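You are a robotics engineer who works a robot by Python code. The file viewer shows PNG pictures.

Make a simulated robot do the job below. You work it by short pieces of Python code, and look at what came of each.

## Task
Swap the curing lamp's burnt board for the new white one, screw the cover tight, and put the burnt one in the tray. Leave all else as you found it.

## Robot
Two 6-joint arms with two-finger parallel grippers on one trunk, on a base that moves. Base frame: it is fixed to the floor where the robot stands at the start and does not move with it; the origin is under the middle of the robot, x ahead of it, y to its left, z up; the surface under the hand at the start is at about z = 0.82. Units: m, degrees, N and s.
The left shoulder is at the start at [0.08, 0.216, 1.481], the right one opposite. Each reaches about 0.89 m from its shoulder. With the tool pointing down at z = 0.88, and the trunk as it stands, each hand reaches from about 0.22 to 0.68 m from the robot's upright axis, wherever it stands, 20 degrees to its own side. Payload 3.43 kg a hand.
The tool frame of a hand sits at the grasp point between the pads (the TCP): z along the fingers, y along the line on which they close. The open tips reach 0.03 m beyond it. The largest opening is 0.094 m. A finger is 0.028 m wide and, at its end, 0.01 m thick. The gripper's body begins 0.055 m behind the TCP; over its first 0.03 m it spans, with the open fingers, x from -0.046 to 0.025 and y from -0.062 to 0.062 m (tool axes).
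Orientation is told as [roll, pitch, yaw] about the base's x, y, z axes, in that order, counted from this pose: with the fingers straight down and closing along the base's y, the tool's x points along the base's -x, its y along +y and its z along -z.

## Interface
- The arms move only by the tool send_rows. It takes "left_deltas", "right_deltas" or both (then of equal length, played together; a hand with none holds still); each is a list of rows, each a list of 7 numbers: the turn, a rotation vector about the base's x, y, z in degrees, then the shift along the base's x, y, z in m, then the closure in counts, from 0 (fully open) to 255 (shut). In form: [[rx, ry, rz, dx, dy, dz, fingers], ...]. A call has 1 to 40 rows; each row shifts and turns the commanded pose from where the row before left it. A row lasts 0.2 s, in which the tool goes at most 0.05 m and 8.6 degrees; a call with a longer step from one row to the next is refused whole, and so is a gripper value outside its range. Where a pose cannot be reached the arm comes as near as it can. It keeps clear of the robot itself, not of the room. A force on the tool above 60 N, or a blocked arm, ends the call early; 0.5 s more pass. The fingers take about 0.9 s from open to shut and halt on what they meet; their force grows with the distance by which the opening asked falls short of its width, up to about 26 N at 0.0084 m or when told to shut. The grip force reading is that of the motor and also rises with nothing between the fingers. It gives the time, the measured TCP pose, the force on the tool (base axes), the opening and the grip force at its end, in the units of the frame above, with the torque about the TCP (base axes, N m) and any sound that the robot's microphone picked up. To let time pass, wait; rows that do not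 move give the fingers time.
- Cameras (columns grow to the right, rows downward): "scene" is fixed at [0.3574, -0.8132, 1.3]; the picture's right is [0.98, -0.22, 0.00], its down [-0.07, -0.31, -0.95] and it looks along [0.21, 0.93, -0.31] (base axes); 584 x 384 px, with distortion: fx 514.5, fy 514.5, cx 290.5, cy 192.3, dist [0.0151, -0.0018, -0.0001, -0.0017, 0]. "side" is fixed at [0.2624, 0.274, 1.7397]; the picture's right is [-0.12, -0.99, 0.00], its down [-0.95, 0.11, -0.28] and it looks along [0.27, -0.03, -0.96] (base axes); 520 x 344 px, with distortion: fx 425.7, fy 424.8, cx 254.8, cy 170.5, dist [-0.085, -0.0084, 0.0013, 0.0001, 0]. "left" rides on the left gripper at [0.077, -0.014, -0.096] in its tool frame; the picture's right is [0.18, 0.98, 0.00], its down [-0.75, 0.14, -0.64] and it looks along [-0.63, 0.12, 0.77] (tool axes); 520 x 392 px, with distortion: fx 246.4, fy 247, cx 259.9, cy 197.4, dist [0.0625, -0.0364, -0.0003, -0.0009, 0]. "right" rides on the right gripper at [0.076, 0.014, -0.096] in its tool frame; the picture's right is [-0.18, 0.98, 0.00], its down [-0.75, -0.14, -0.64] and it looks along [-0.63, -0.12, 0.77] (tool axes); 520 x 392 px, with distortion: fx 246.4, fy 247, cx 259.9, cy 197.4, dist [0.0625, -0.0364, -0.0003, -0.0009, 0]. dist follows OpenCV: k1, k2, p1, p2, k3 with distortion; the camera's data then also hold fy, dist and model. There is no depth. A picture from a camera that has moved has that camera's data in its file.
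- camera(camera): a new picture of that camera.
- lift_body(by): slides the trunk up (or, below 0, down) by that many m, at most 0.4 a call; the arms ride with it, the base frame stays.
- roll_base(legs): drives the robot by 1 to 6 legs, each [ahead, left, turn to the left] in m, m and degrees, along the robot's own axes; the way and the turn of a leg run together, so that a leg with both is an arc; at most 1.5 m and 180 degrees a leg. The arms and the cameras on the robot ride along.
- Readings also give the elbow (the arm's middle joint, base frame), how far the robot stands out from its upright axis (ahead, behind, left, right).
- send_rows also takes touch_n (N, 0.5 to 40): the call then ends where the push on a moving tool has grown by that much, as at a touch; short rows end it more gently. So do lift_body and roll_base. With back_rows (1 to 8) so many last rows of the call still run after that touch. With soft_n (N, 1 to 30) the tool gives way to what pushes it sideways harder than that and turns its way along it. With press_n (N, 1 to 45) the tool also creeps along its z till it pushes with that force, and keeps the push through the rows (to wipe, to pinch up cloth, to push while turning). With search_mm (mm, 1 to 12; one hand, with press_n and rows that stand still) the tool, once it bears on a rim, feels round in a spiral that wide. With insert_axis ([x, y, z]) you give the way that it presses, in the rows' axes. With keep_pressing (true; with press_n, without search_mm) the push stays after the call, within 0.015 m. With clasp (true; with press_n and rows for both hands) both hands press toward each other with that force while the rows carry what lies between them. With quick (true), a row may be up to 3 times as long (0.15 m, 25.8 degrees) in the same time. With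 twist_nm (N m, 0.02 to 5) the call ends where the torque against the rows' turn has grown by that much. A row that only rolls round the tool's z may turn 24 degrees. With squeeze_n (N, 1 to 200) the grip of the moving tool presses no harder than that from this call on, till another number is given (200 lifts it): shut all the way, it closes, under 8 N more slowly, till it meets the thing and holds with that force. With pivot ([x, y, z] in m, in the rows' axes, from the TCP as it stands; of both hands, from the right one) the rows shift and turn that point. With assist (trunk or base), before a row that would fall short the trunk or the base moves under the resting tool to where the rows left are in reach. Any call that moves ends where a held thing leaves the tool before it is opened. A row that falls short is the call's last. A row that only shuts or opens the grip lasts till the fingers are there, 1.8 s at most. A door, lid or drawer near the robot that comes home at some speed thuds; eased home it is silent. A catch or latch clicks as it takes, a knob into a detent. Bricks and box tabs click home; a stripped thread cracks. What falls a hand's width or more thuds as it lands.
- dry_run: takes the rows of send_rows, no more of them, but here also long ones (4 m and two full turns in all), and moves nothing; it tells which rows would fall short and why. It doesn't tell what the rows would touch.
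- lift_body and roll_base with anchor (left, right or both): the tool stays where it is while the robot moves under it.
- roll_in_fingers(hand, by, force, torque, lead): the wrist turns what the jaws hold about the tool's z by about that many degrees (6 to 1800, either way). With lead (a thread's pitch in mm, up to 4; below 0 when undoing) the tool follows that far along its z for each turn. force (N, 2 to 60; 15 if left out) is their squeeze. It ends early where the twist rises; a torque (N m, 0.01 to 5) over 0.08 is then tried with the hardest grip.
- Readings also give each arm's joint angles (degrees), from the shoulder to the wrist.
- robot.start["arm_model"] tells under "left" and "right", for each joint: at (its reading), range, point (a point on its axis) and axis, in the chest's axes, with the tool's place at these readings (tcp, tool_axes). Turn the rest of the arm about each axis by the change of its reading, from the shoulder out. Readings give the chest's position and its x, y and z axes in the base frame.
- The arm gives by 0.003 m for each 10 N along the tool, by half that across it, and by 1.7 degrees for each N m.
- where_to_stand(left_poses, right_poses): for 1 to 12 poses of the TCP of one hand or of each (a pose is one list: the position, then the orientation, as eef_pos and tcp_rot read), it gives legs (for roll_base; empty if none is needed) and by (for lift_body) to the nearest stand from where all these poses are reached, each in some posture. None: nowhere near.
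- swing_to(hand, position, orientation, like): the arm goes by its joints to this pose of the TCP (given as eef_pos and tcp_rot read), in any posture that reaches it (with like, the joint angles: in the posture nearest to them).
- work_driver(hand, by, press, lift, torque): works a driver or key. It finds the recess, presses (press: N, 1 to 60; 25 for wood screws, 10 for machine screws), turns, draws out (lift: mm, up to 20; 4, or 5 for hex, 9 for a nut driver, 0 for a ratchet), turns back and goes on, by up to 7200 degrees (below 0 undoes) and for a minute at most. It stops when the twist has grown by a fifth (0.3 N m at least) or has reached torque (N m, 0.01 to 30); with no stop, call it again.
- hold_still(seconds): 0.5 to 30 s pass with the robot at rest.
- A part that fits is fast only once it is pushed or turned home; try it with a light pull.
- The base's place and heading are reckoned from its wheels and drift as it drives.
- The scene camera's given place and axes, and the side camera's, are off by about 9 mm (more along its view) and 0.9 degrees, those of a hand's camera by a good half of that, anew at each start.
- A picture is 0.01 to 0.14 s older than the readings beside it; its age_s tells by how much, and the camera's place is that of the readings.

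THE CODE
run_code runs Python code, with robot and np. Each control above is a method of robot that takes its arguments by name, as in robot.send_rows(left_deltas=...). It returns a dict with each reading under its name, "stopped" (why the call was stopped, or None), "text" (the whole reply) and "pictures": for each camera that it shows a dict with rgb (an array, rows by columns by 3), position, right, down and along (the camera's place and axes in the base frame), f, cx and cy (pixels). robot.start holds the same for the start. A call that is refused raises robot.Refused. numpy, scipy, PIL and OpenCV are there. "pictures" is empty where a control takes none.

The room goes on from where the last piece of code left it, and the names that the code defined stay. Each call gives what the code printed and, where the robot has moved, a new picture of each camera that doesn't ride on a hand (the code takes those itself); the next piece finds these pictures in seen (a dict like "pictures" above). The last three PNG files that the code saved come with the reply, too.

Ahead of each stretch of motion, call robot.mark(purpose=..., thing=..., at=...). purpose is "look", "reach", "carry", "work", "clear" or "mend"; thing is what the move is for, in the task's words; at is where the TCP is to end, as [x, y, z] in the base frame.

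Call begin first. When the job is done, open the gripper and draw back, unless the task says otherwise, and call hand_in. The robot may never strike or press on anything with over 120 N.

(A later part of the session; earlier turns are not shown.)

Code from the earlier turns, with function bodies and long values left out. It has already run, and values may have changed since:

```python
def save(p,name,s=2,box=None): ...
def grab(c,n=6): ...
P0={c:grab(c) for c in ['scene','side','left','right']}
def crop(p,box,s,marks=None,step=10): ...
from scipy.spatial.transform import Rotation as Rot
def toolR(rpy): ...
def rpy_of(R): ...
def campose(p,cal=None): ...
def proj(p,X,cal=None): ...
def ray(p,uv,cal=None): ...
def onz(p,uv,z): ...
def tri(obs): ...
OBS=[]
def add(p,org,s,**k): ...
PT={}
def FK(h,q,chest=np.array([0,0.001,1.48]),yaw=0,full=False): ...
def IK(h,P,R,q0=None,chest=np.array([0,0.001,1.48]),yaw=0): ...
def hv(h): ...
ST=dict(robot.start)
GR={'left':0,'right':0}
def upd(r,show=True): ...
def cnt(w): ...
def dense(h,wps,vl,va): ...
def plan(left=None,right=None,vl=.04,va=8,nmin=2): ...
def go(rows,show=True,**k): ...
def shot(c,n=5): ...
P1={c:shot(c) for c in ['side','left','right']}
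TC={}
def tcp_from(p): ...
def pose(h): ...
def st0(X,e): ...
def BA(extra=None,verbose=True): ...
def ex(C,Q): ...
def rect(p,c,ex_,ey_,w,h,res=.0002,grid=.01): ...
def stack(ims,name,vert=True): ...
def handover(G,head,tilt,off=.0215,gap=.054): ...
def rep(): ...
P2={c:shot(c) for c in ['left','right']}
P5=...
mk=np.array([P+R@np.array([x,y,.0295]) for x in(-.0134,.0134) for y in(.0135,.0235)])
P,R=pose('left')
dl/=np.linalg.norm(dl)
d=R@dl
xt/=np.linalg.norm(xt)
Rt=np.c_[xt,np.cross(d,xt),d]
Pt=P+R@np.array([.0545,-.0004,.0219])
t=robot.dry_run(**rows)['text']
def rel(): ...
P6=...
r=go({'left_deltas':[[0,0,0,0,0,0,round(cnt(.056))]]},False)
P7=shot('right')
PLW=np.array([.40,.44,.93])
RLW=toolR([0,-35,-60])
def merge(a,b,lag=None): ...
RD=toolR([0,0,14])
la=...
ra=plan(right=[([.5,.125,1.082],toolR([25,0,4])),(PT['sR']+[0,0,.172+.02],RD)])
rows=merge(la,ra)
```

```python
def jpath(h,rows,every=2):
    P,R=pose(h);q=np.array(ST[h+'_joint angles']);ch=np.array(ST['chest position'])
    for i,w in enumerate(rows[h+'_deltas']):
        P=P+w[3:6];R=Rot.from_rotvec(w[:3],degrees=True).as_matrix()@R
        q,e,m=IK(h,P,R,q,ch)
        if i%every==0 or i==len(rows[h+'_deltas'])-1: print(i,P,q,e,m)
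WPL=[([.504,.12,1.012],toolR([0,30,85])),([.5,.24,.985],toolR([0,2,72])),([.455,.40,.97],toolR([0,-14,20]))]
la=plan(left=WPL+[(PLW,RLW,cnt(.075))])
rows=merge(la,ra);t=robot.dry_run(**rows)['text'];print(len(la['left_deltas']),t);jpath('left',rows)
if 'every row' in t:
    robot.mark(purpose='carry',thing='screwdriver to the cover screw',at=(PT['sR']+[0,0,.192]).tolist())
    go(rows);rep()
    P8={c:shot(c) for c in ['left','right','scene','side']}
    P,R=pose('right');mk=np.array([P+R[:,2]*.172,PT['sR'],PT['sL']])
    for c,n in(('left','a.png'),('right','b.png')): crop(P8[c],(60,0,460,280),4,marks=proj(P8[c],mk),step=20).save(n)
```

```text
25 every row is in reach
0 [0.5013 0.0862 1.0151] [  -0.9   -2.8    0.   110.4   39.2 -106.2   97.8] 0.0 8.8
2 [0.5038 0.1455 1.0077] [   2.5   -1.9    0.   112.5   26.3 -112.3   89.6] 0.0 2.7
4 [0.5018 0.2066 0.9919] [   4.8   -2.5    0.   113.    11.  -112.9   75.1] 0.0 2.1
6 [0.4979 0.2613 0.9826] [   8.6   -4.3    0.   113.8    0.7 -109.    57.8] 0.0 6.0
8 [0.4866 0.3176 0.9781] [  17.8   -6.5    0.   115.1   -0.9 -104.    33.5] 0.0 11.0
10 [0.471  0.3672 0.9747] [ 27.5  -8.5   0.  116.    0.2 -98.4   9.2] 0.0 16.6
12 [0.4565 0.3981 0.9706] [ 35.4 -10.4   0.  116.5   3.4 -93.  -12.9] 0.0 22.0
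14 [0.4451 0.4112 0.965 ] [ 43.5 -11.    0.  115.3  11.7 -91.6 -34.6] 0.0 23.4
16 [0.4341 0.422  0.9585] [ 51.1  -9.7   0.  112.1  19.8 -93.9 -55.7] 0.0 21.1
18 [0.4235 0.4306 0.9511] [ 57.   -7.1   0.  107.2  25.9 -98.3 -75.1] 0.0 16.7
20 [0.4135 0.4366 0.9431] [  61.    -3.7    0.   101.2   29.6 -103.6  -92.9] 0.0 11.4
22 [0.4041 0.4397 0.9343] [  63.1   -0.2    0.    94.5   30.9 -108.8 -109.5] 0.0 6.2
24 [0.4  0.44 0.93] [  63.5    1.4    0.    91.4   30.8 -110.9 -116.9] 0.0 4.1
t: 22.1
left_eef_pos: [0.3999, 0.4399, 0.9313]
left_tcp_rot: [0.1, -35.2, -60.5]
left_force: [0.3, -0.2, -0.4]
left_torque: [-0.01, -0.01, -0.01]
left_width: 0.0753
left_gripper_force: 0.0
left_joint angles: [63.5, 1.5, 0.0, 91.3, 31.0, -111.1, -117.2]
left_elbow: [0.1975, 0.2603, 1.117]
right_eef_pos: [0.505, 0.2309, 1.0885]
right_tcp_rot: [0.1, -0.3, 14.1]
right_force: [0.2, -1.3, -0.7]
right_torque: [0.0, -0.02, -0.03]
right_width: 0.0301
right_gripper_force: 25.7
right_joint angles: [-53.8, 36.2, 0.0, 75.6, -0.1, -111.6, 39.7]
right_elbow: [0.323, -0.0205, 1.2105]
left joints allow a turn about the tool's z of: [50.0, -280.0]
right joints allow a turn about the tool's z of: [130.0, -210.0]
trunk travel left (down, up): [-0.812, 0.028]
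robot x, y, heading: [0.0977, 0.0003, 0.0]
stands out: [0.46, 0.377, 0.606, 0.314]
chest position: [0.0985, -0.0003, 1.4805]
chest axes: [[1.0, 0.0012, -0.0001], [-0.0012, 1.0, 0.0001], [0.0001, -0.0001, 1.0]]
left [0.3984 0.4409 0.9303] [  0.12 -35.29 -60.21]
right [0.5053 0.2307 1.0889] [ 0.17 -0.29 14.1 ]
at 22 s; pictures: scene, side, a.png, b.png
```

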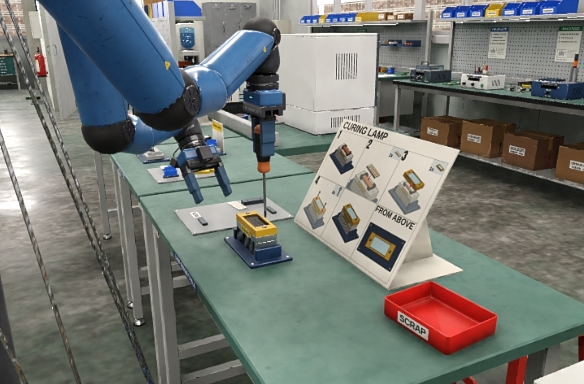

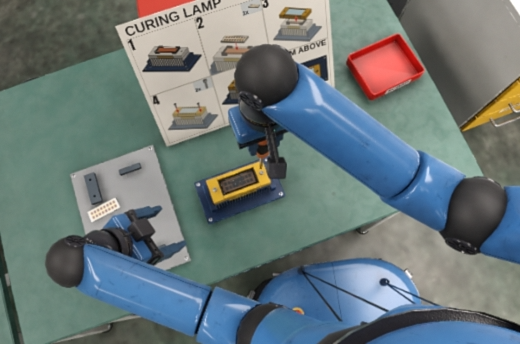

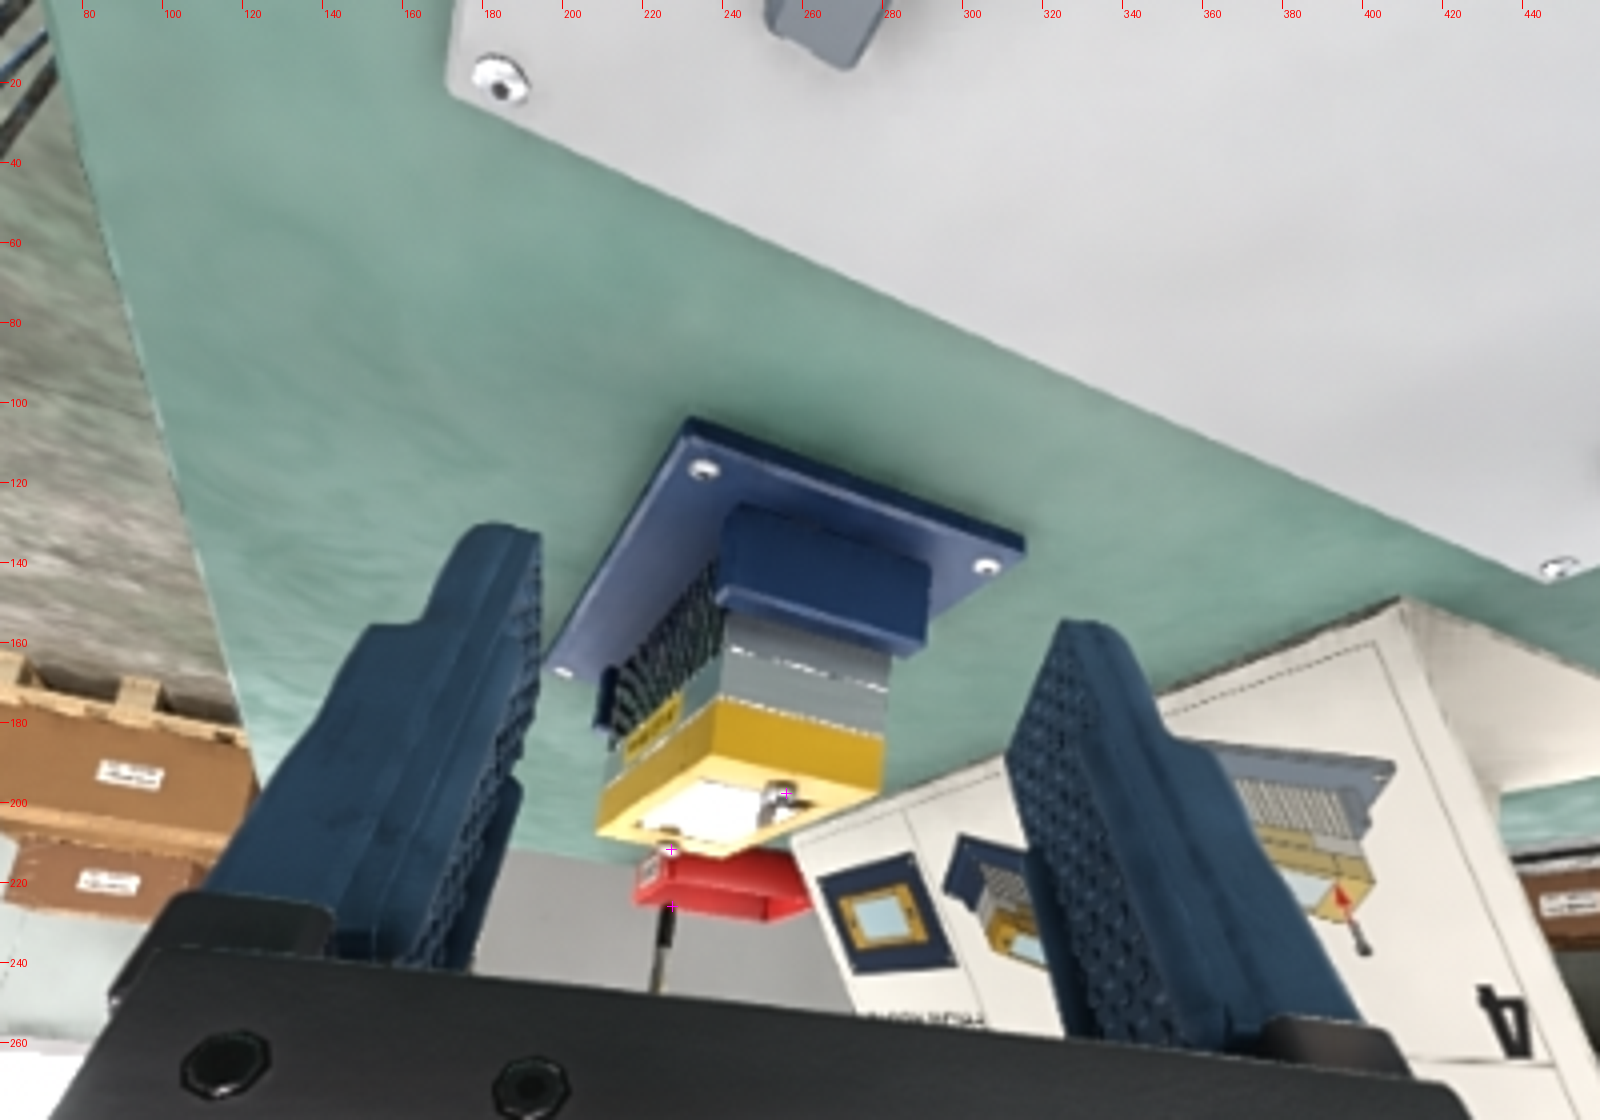

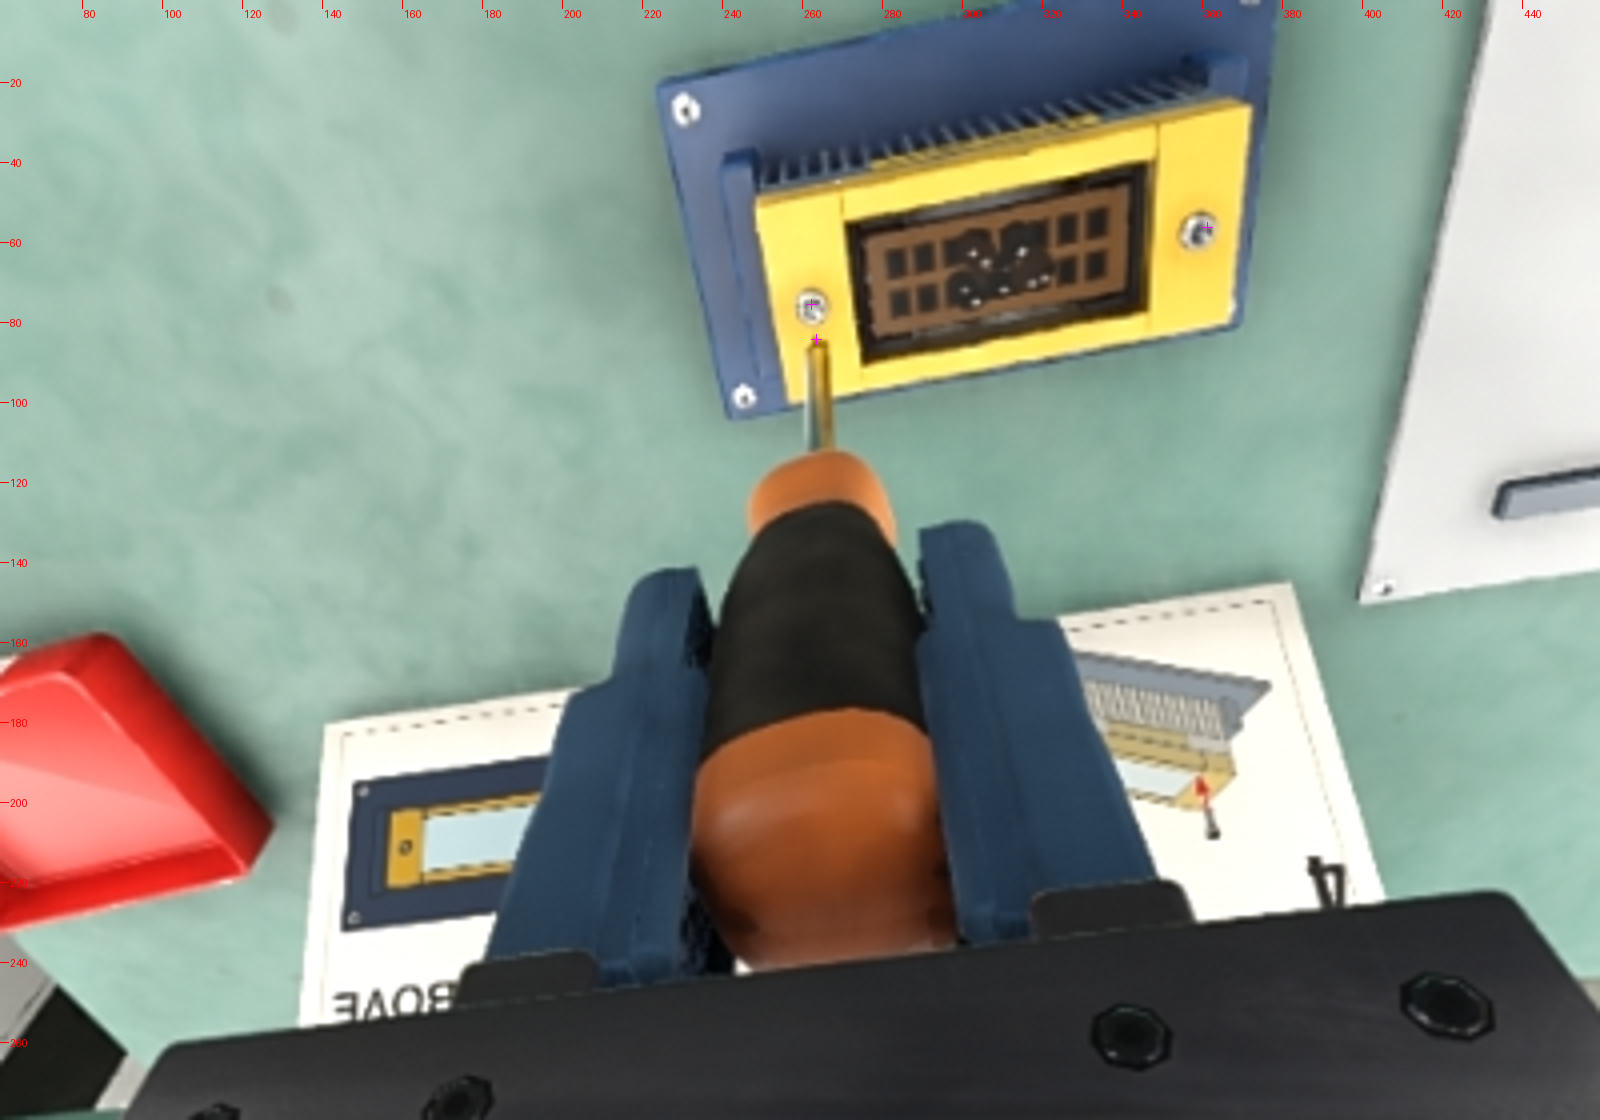

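```python
crop(P8['right'],(215,10,385,115),9).save('a.png')
crop(P8['left'],(190,100,325,250),9).save('b.png')
crop(P8['scene'],(230,160,290,240),14).save('c.png')
```

```text
at 22 s; pictures: a.png, b.png, c.png
```

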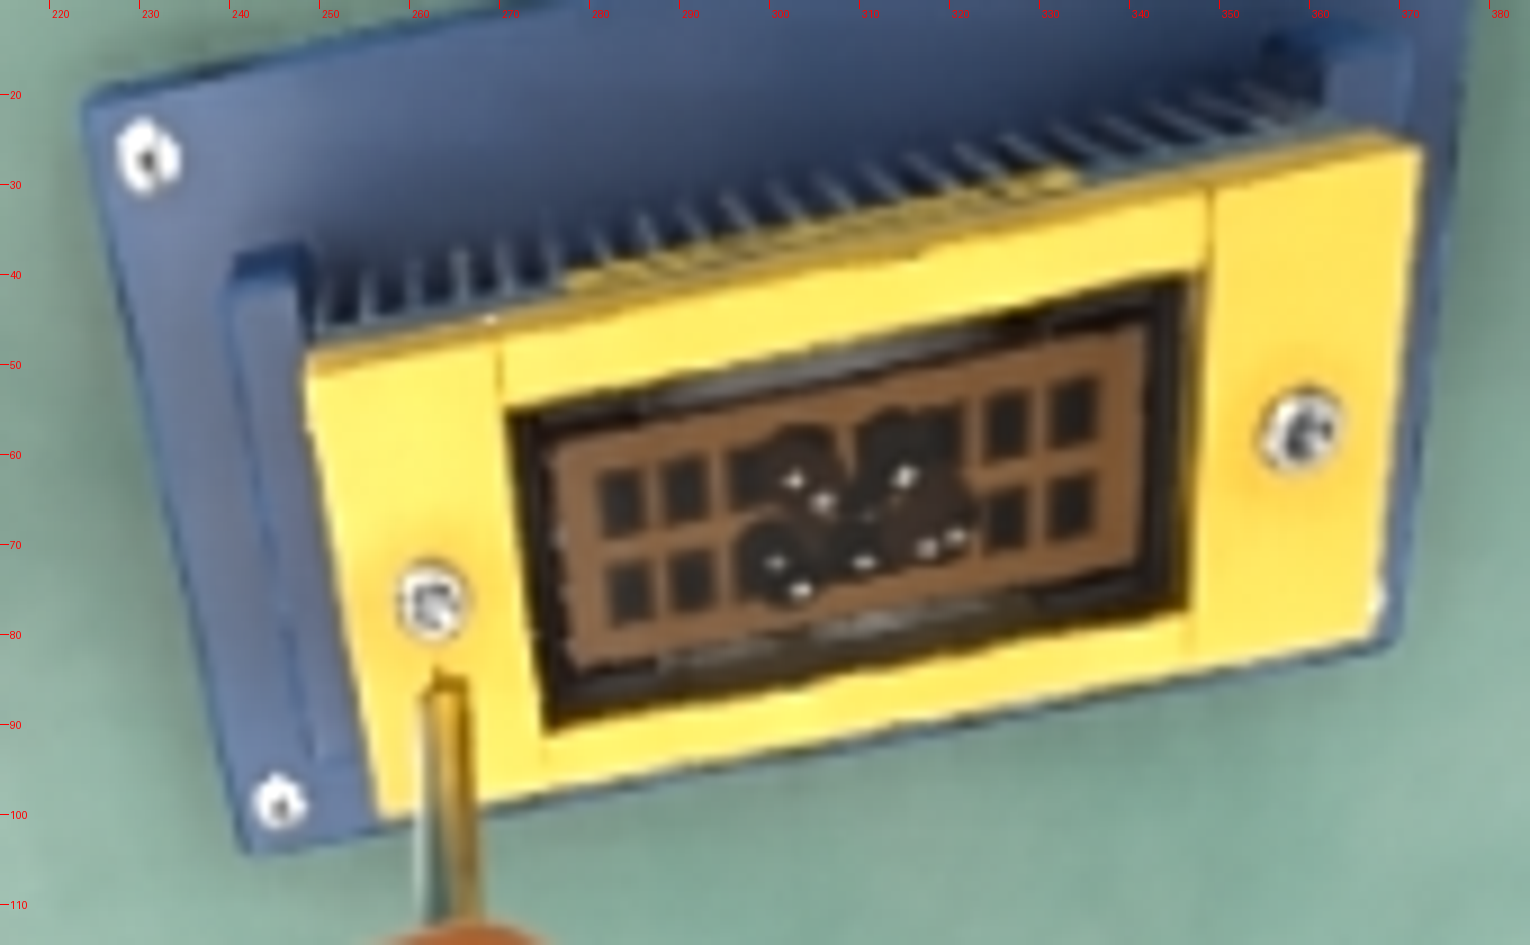

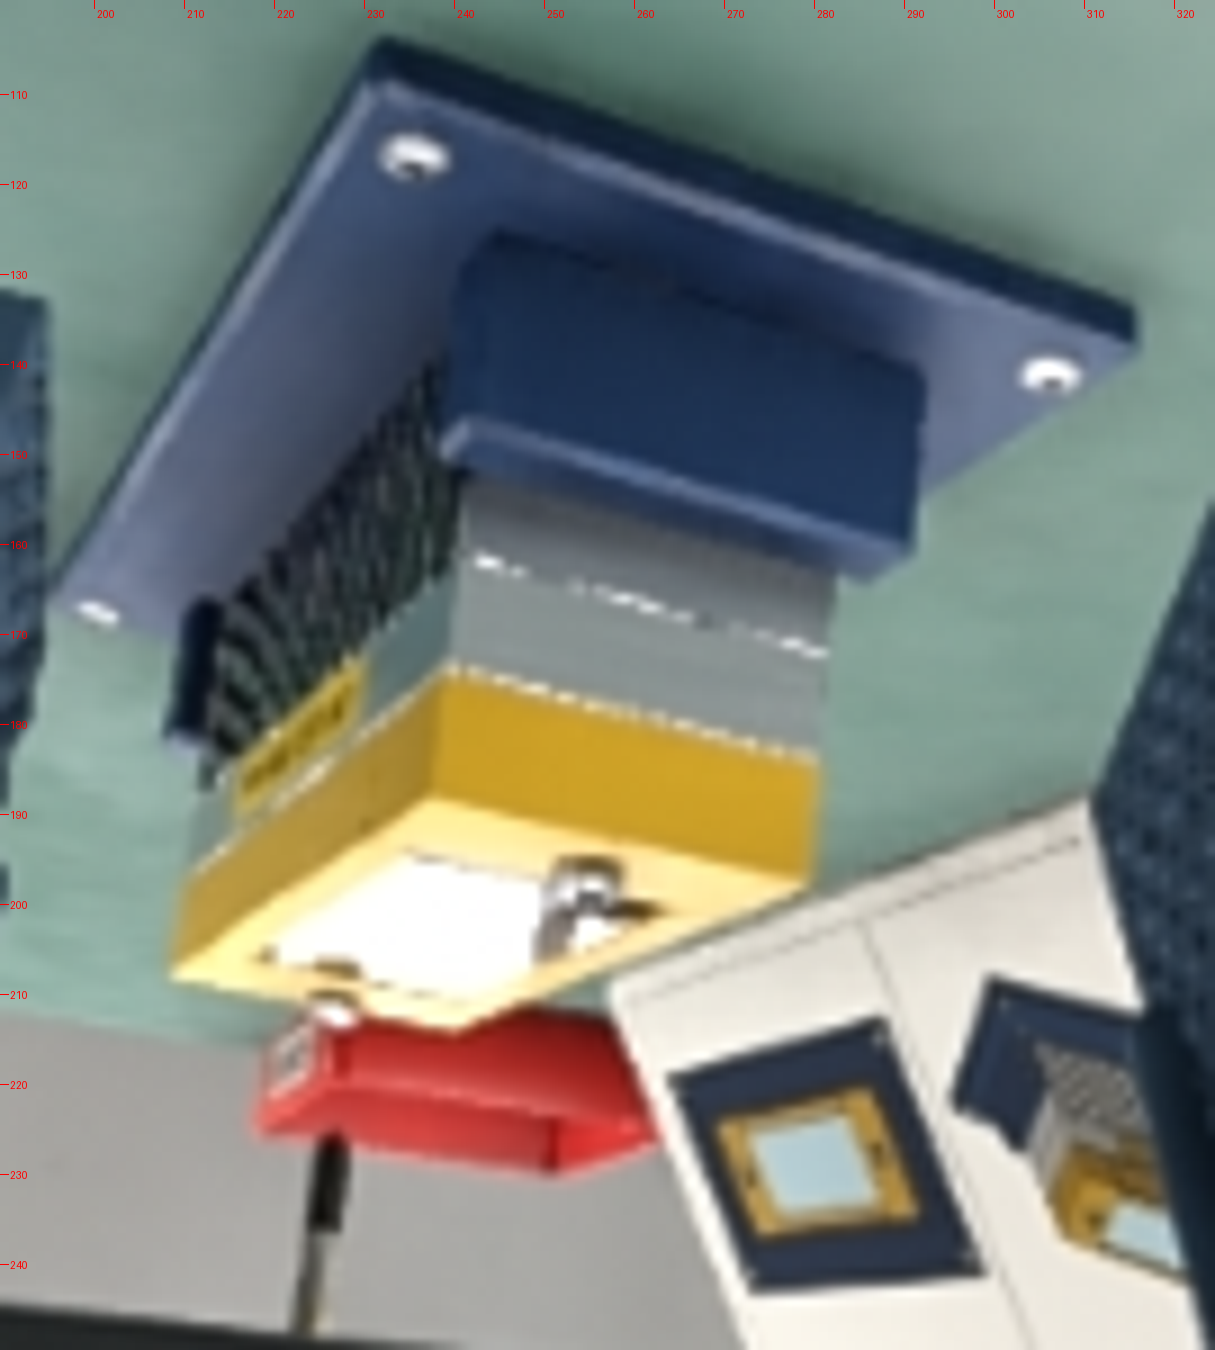

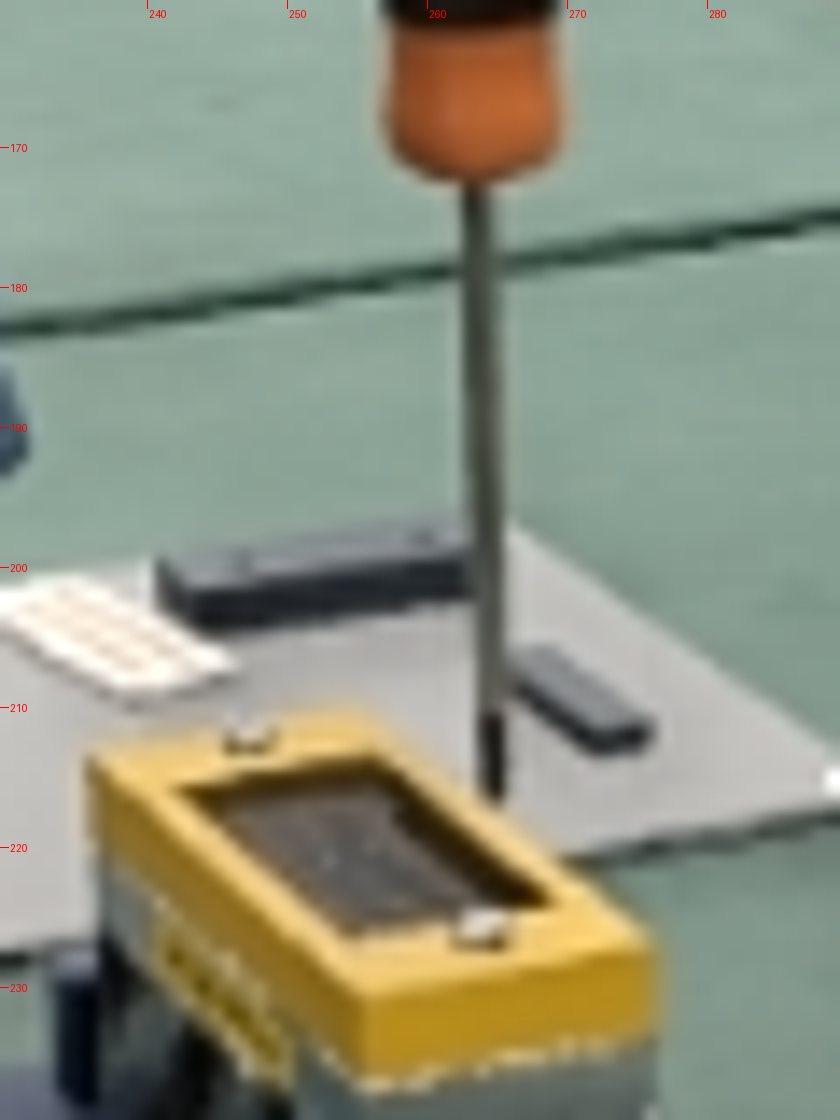

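```python
add(P8['right'],(215,10),9,bNR=(148,158),bFR=(280,803),sR=(433,603),sL=(1306,432),cNR=(304,379),cFR=(380,820),cNL=(1423,152),cFL=(1378,636),wNR=(504,410),wFR=(545,735),wNL=(1203,267),wFL=(1191,611),T8=(441,669),d1=(795,480),d2=(823,500),d3=(905,476),d4=(801,589),d5=(865,561))
add(P8['right'],(60,0),4,pFR=(1384,588),card=(1290,582),cardR=(325,724),sp2=(279,299))
add(P8['left'],(190,100),9,bNL=(414,162),bFL=(1050,377),bNR=(96,613),sL=(584,897),sR=(334,1013),cNL=(431,798),cFL=(811,886),cNR=(169,975),cFR=(456,1032),cbNL=(443,672),cbFL=(821,762),T8=(335,1128),cardR=(605,986))
add(P8['left'],(60,0),4,pNR=(501,84),pFR=(1559,570),card=(1400,598))
add(P8['scene'],(230,160),14,T8=(494,810),hF=(425,539),hN=(247,563),nFR=(239,660))
add(P0['right'],(350,0),8,d1=(1108,674),d2=(1133,686),d3=(1225,646),d4=(1093,768),d5=(1169,730))
add(P0['left'],(0,100),8,d1=(384,707),d2=(420,723),d3=(490,715),d4=(438,779),d5=(490,770))
add(P1['left'],(0,0),7,d1=(39,635),d2=(82,661),d3=(157,647),d4=(108,744),d5=(164,727))
add(P6['right'],(60,0),4,bNR=(634,141),bFR=(748,378),sR=(910,209),sL=(1069,15),spot=(265,246),sp2=(362,562))
BA(ex,['bNL','bNR','bFR','bFL','cNL','cNR','cFR','cFL','cbNL','sL','sR','T8','d1','d3','d5','pFR','pNR','sp2','card','cardR'])
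P,R=pose('right');print(R.T@(PT['T8']-P))
```

```text
extra [ 0.0015 -0.0001 -0.0013  0.0136  0.029 ]
scene [-8.9 -5.1 -3.4] [ 0.78 -0.89  0.35] sd [2.  2.5 3.2] [0.12 0.09 0.17]
side [ 3.7 -2.  -0.9] [ 0.18 -0.16  0.07] sd [2.6 3.4 1.1] [0.21 0.16 0.07]
left [ 0.   0.2 -6.2] [0.05 0.67 0.36] sd [0.3 0.4 0.3] [0.07 0.06 0.05]
right [-3.5  2.6 -2.8] [-0.1   0.33 -0.34] sd [0.4 0.4 0.3] [0.06 0.06 0.05]
bNL [0.4298 0.3505 0.8287] [0.3 0.3 0.4] [('si', 0.1), ('le', 0.2), ('sc', 0.2), ('le', 0.1), ('le', 0.5)]
bNR [0.4693 0.1913 0.8286] [0.3 0.3 0.4] [('si', 0.3), ('ri', 0.4), ('sc', 0.2), ('ri', 0.5), ('ri', 0.8), ('le', 0.9), ('ri', 0.4)]
bFR [0.5505 0.2117 0.8286] [0.3 0.4 0.4] [('si', 0.1), ('ri', 0.4), ('sc', 0.4), ('ri', 0.3), ('ri', 0.9), ('ri', 0.3), ('ri', 0.4)]
bFL [0.5112 0.3709 0.8287] [0.4 0.4 0.4] [('si', 0.1), ('le', 0.2), ('le', 0.3)]
cNL [0.4519 0.335  0.8935] [0.3 0.3 0.3] [('si', 0.4), ('le', 0.2), ('sc', 0.2), ('le', 0.5), ('ri', 0.9), ('le', 0.6)]
cNR [0.4812 0.2148 0.8936] [0.3 0.3 0.4] [('si', 0.4), ('ri', 0.4), ('sc', 0.2), ('ri', 0.4), ('le', 0.4)]
cFR [0.5294 0.227  0.8939] [0.3 0.3 0.4] [('si', 0.5), ('ri', 0.3), ('le', 0.6), ('sc', 0.4), ('ri', 0.9), ('ri', 0.5), ('le', 0.1)]
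cFL [0.5    0.3472 0.8936] [0.3 0.3 0.3] [('si', 0.3), ('sc', 0.4), ('le', 0.2), ('ri', 0.4), ('le', 0.6)]
cbNL [0.4516 0.3351 0.8782] [0.4 0.5 0.6] [('le', 0.5), ('le', 0.5), ('le', 0.8)]
sL [0.4785 0.3303 0.8974] [0.3 0.3 0.3] [('si', 0.4), ('sc', 0.2), ('le', 0.4), ('ri', 0.3), ('le', 0.8), ('ri', 0.6)]
sR [0.5027 0.2311 0.8974] [0.3 0.3 0.3] [('si', 0.4), ('ri', 0.2), ('le', 0.4), ('sc', 0.2), ('ri', 0.5), ('ri', 0.3), ('le', 0.5), ('ri', 0.3)]
T8 [0.5051 0.2323 0.9153] [0.4 0.4 0.6] [('ri', 0.0), ('le', 0.1), ('sc', 0.2)]
d1 [0.4885 0.2742 0.8889] [0.3 0.3 0.4] [('ri', 0.4), ('ri', 0.2), ('le', 0.5), ('le', 0.4)]
d3 [0.4874 0.2871 0.8891] [0.3 0.3 0.4] [('ri', 0.2), ('ri', 0.3), ('le', 0.5), ('le', 0.4)]
d5 [0.497  0.2844 0.889 ] [0.3 0.3 0.4] [('ri', 0.3), ('ri', 0.4), ('le', 0.7), ('le', 0.4)]
pFR [0.61   0.4735 0.8263] [0.6 0.3 0.4] [('le', 0.6), ('si', 0.3), ('sc', 0.5), ('le', 0.7), ('ri', 0.9), ('le', 0.1)]
pNR [0.353  0.4099 0.8265] [0.3 0.4 0.4] [('le', 0.5), ('si', 0.2), ('sc', 0.1), ('le', 0.5)]
sp2 [0.5338 0.0528 0.8201] [0.3 0.3 0.4] [('ri', 0.4), ('ri', 0.5), ('le', 0.3), ('ri', 0.4), ('ri', 0.4), ('ri', 0.8), ('ri', 0.4)]
card [0.6116 0.4365 0.8225] [0.6 0.4 0.7] [('le', 0.2), ('si', 0.6), ('sc', 0.7), ('ri', 1.2), ('ri', 0.5), ('le', 1.0)]
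cardR [0.7111 0.0271 0.8237] [0.6 0.5 0.8] [('le', 1.7), ('ri', 0.8), ('ri', 0.4), ('le', 2.2), ('ri', 0.1), ('le', 0.1)]
[0.0007 0.0011 0.1736]
at 22 s; pictures: none, as the robot has not moved
```

```python
TIP=R.T@(PT['T8']-P)
def tip():
    P,R=pose('right');return P+R@TIP
tgt=np.r_[PT['sR'][:2],.903]-RD@TIP
robot.mark(purpose='reach',thing='cover screw',at=tgt.tolist())
r=go(plan(right=[(tgt,RD)],vl=.008),False);print(r['stopped'],tip(),tip()-PT['sR']);rep()
P9={c:shot(c) for c in ['left','right','scene']}
def look(PP,s,name='a.png',extra=None):
    ims=[]
    for c,hw,k in(('left',22,12),('right',22,12),('scene',12,22)):
        if c not in PP: continue
        u,v=proj(PP[c],s+[0,0,.004]).round().astype(int)
        ims.append(crop(PP[c],(u-hw,v-hw,u+hw,v+hw),k,marks=None if extra is None else proj(PP[c],np.array(extra))))
    stack(ims,name,False)
look(P9,PT['sR'])
e1=PT['cardR']-PT['card'];e1/=np.linalg.norm(e1);e2=np.array([.759,.471,1.081])-PT['card'];e2-=e1*(e1@e2);e2/=np.linalg.norm(e2)
stack([rect(p,PT['card']+e1*.09+e2*.085,e1,e2,.13,.14,.00025,grid=None) for p in (P7,P2['right'],P5['right'])],'b.png',False)
```

```text
None [0.5026 0.231  0.904 ] [-0.0001 -0.0002  0.0066]
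left [0.3986 0.4411 0.93  ] [  0.06 -35.28 -60.13]
right [0.5033 0.2312 1.0776] [-0.37  0.01 14.02]
at 23 s; pictures: scene, side, a.png, b.png
```

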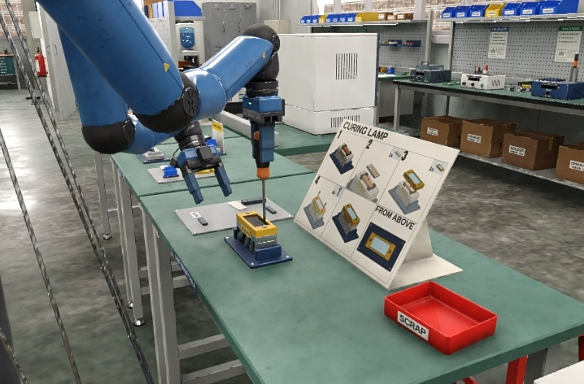

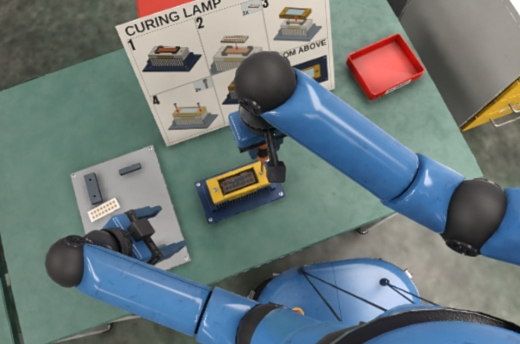

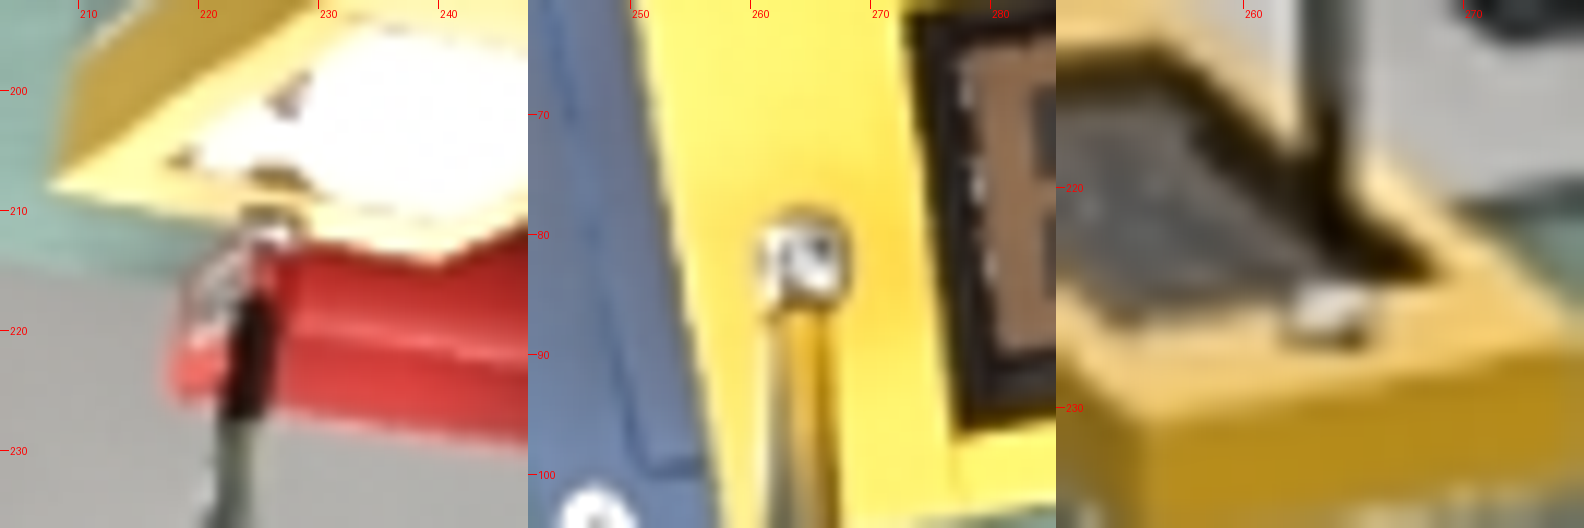

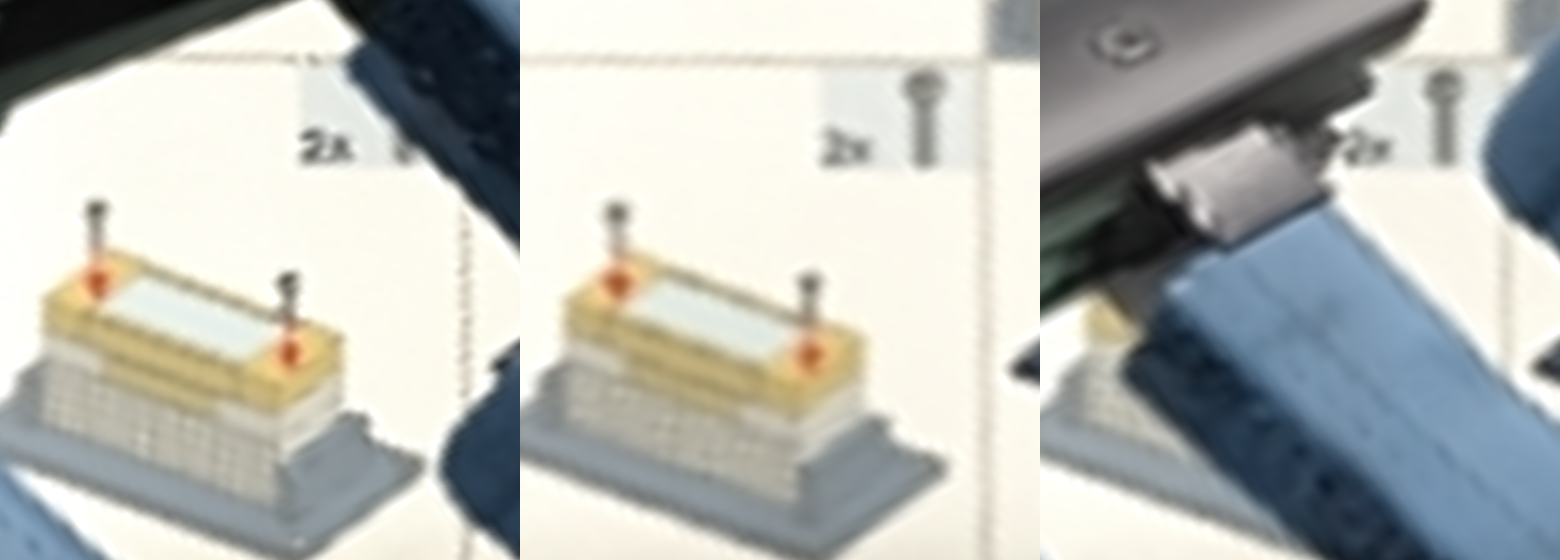

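```python
robot.mark(purpose='work',thing='cover screw',at=tgt.tolist())
r=upd(robot.work_driver(hand='right',by=-2160,press=10,lift=4));rep();print(tip()-PT['sR'])
P10={c:shot(c) for c in ['left','right','scene']};look(P10,PT['sR'],extra=[tip()])
```

```text
t: 77.5
left_eef_pos: [0.4016, 0.44, 0.9313]
left_tcp_rot: [0.1, -35.2, -60.4]
left_force: [-1.2, -0.2, -0.1]
left_torque: [0.05, -0.01, 0.03]
left_width: 0.0753
left_gripper_force: 0.0
left_joint angles: [63.4, 1.5, 0.0, 91.4, 31.0, -111.0, -117.0]
left_elbow: [0.1975, 0.2603, 1.117]
right_eef_pos: [0.5028, 0.231, 1.0725]
right_tcp_rot: [0.1, -0.3, -174.7]
right_force: [-0.7, -0.1, -0.6]
right_torque: [-0.04, 0.0, 0.02]
right_width: 0.0301
right_gripper_force: 26.3
right_joint angles: [-53.8, 35.5, 0.0, 74.0, 0.3, -109.8, -131.4]
right_elbow: [0.3215, -0.0202, 1.2064]
trunk travel left (down, up): [-0.812, 0.028]
robot x, y, heading: [0.0977, 0.0004, 0.0]
stands out: [0.511, 0.377, 0.606, 0.314]
chest position: [0.0987, 0.0001, 1.4805]
chest axes: [[1.0, 0.0012, -0.0002], [-0.0012, 1.0, -0.0002], [0.0002, 0.0002, 1.0]]
turned: -383.0
left [0.4013 0.4411 0.9302] [  0.13 -35.22 -60.08]
right [0.5043 0.229  1.0739] [   0.24   -0.3  -174.6 ]
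[ 0.0016 -0.0039  0.003 ]
at 78 s; pictures: scene, side, a.png
```

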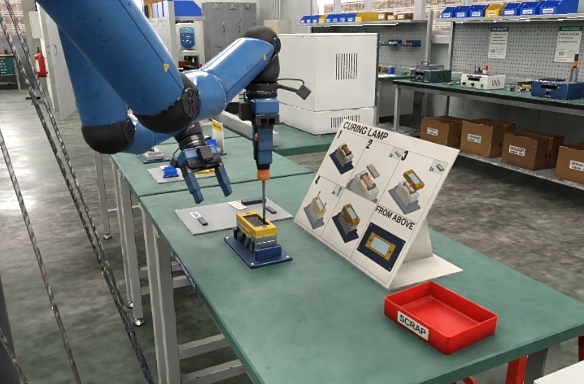

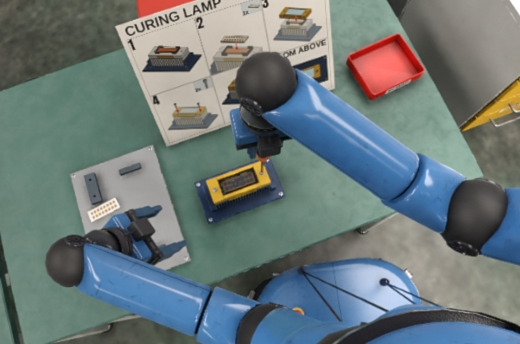

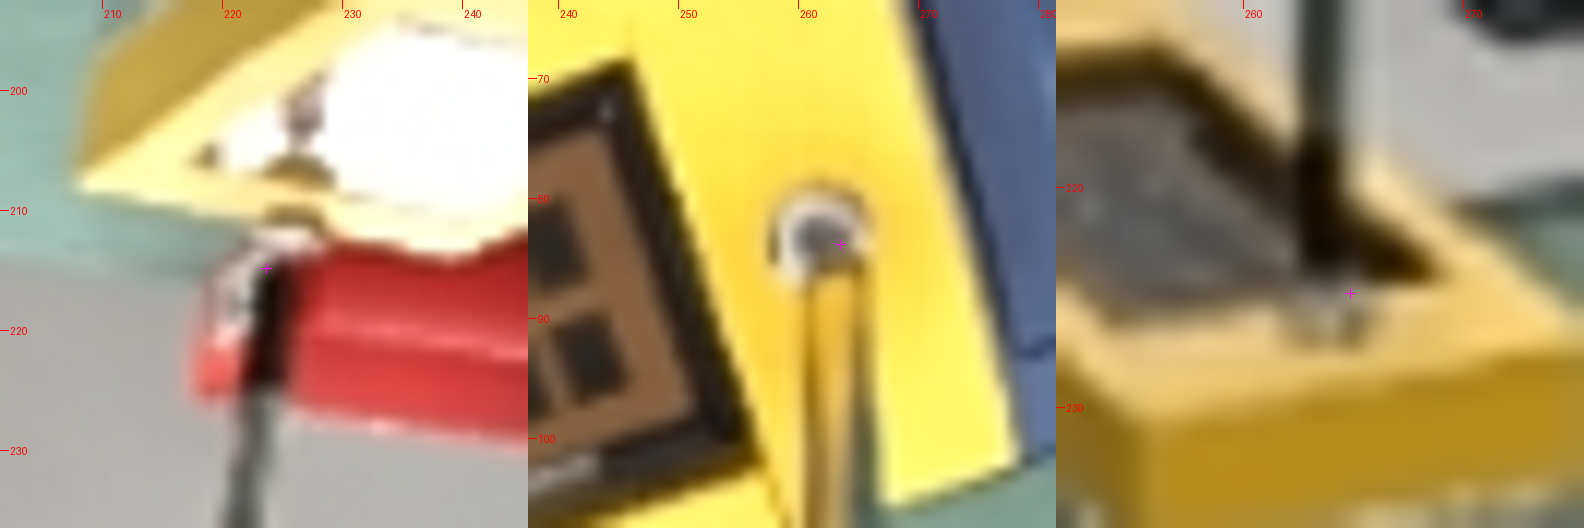

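```python
import time
def pose(h):
    p=robot.camera(camera=h)['pictures'][h];p['cam']=h;P,R=tcp_from(p)
    P2=np.array(ST[h+'_eef_pos']);R2=toolR(ST[h+'_tcp_rot'])
    return (P+P2)/2,Rot.from_matrix(np.array([R,R2])).mean().as_matrix()
TIP=np.array([0,0,.1736])
tgt=np.r_[PT['sL'][:2],.907]-RD@TIP
P,R=pose('right')
rows=plan(right=[(P+[0,0.002,.011],toolR([0,0,178])),((P+tgt)/2+[0,0,.013],toolR([0,0,96])),(tgt,RD)])
t=robot.dry_run(**rows)['text'];print(len(rows['right_deltas']),t)
if 'every row' in t:
    robot.mark(purpose='reach',thing='cover screw',at=tgt.tolist())
    r=go(rows,False);print(r['stopped'],tip()-PT['sL']);rep()
    P11={c:shot(c) for c in ['left','right','scene']};look(P11,PT['sL'])
    look(P11,PT['sR'],'b.png')
```

```text
24 right hand would fall short: row 11, 12, 13, 14, 15, 16, 17, 18, 19, 20, 21, 22, 23 (row 11: the arm would meet the robot's body; short by 0.003 m and 5.0 degrees; no clear posture reaches the last pose from here; it does with the base 0.0 m ahead and 0.1 to the left; it does with the tool turned by [29.0, 7.0, 0.0] degrees about the base axes; with assist the robot looks for a place from which the rows are in reach)
at 78 s; pictures: scene, side
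```

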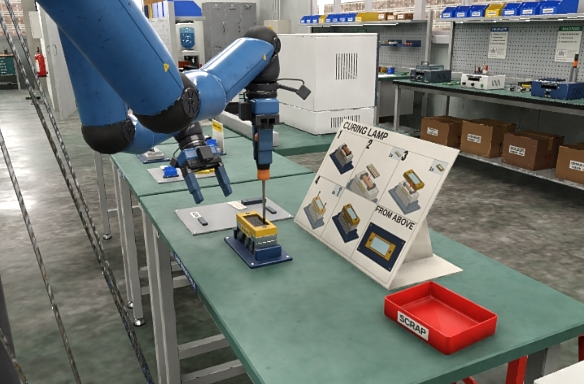

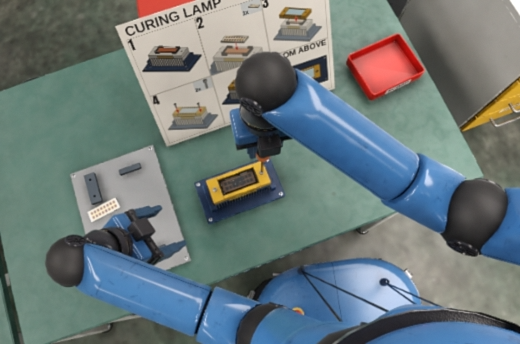

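```python
def one(h,Pn,Rn):
    P,R=pose(h);return {h+'_deltas':[list(Rot.from_matrix(Rn@R.T).as_rotvec(degrees=True))+list(np.array(Pn)-P)+[GR[h]]]}
sh=np.array([.178,-.216,0])
for dist in (.6,.625):
    for hd in (50,52,54,56,58):
        print(dist,hd,robot.dry_run(**one('right',sh+hv(hd)*dist+[0,0,1.085],toolR([0,0,100])))['text'][:110])
print(robot.where_to_stand(right_poses=[list(tgt)+[0,0,14],[.5027,.2311,1.085,0,0,14]],left_poses=[[.49,.28,.91,0,0,-76],[.485,.58,.86,0,0,-68]])['text'])
```

```text
0.6 50 every row is in reach
0.6 52 every row is in reach
0.6 54 every row is in reach
0.6 56 right hand would fall short: row 1 (row 1: the arm would meet the robot's body; short by 0.003 m and 5.0 degre
0.6 58 right hand would fall short: row 1 (row 1: the arm would meet the robot's body; short by 0.018 m and 23.0 degr
0.625 50 every row is in reach
0.625 52 every row is in reach
0.625 54 every row is in reach
0.625 56 right hand would fall short: row 1 (row 1: the arm would meet the robot's body; short by 0.021 m and 24.0 degr
0.625 58 right hand would fall short: row 1 (row 1: the arm would meet the robot's body; short by 0.037 m and 37.0 degr
legs: None
by: None
at 78 s; pictures: scene, side
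```

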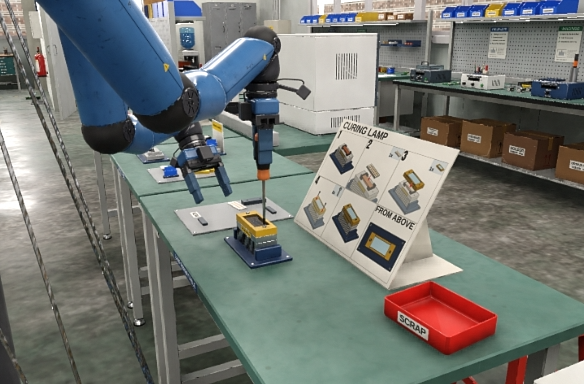

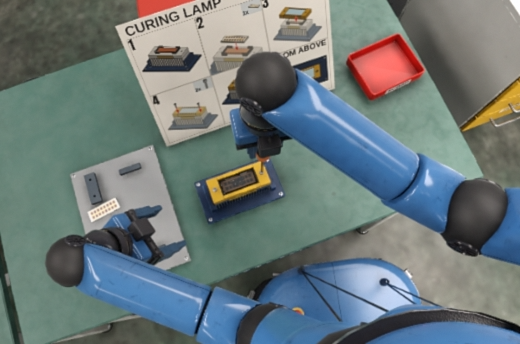

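```python
robot.mark(purpose='reach',thing='cover screw',at=tgt.tolist())
P,R=pose('right')
r=go(plan(right=[(P+[0,0,.01],R),(P+[0,0.002,.02],toolR([0,0,172]))],vl=.02),False);print(r['stopped'],tip())
r=upd(robot.roll_base(legs=[[-.038,.002,7.5]],anchor='left'));rep()
P,R=pose('right');tgt=np.r_[PT['sL'][:2],.910]-RD@TIP
rows=plan(right=[((P+tgt)/2+[0,0,.003],toolR([0,0,96])),(tgt,RD)])
t=robot.dry_run(**rows)['text'];print(len(rows['right_deltas']),t)
if 'every row' in t:
    r=go(rows,False);print(r['stopped'],tip()-PT['sL'],r['right_joint angles']);rep()
    P11={c:shot(c) for c in ['left','right','scene']};look(P11,PT['sL'])
    mk=np.array([PT[k] for k in ('sL','sR','cNL','cNR','cFL','cFR','bNL','bFL')])
    crop(P11['right'],(140,10,320,130),8,marks=proj(P11['right'],mk)).save('b.png')
    crop(P11['left'],(190,100,325,250),9,marks=proj(P11['left'],mk)).save('c.png')
```

```text
None [0.5028 0.2324 0.9201]
t: 80.4
left_eef_pos: [0.3962, 0.4421, 0.931]
left_tcp_rot: [-0.4, -35.1, -59.8]
left_force: [-1.3, 0.0, -1.0]
left_torque: [0.03, 0.02, 0.01]
left_width: 0.0753
left_gripper_force: 0.0
left_joint angles: [46.5, 6.2, 0.0, 85.7, 32.8, -105.5, -109.1]
left_elbow: [0.1536, 0.2843, 1.1251]
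right_eef_pos: [0.4291, 0.285, 1.0934]
right_tcp_rot: [0.1, -0.4, -180.0]
right_force: [0.0, -0.5, -0.7]
right_torque: [-0.01, -0.01, -0.01]
right_width: 0.0301
right_gripper_force: 25.4
right_joint angles: [-53.8, 36.9, 0.0, 75.3, 0.3, -112.4, -118.2]
right_elbow: [0.2878, 0.0115, 1.2142]
trunk travel left (down, up): [-0.812, 0.028]
robot x, y, heading: [0.0597, -0.0026, 8.0]
stands out: [0.509, 0.381, 0.569, 0.323]
chest position: [0.0575, 0.0012, 1.4811]
chest axes: [[0.9905, 0.1372, 0.0006], [-0.1372, 0.9905, -0.0011], [-0.0008, 0.001, 1.0]]
left [0.3955 0.442  0.9303] [ -0.36 -35.19 -59.69]
right [0.4284 0.2856 1.0939] [  0.12  -0.32 179.96]
23 every row is in reach
None [ 0.0014 -0.0011  0.0148] [-51.9, 49.1, 0.0, 50.9, -0.2, -99.9, 45.5]
left [0.3966 0.4426 0.9302] [ -0.28 -35.18 -59.72]
right [0.4793 0.3293 1.0857] [-0.08 -0.21 14.19]
at 86 s; pictures: scene, side, a.png, b.png, c.png
```

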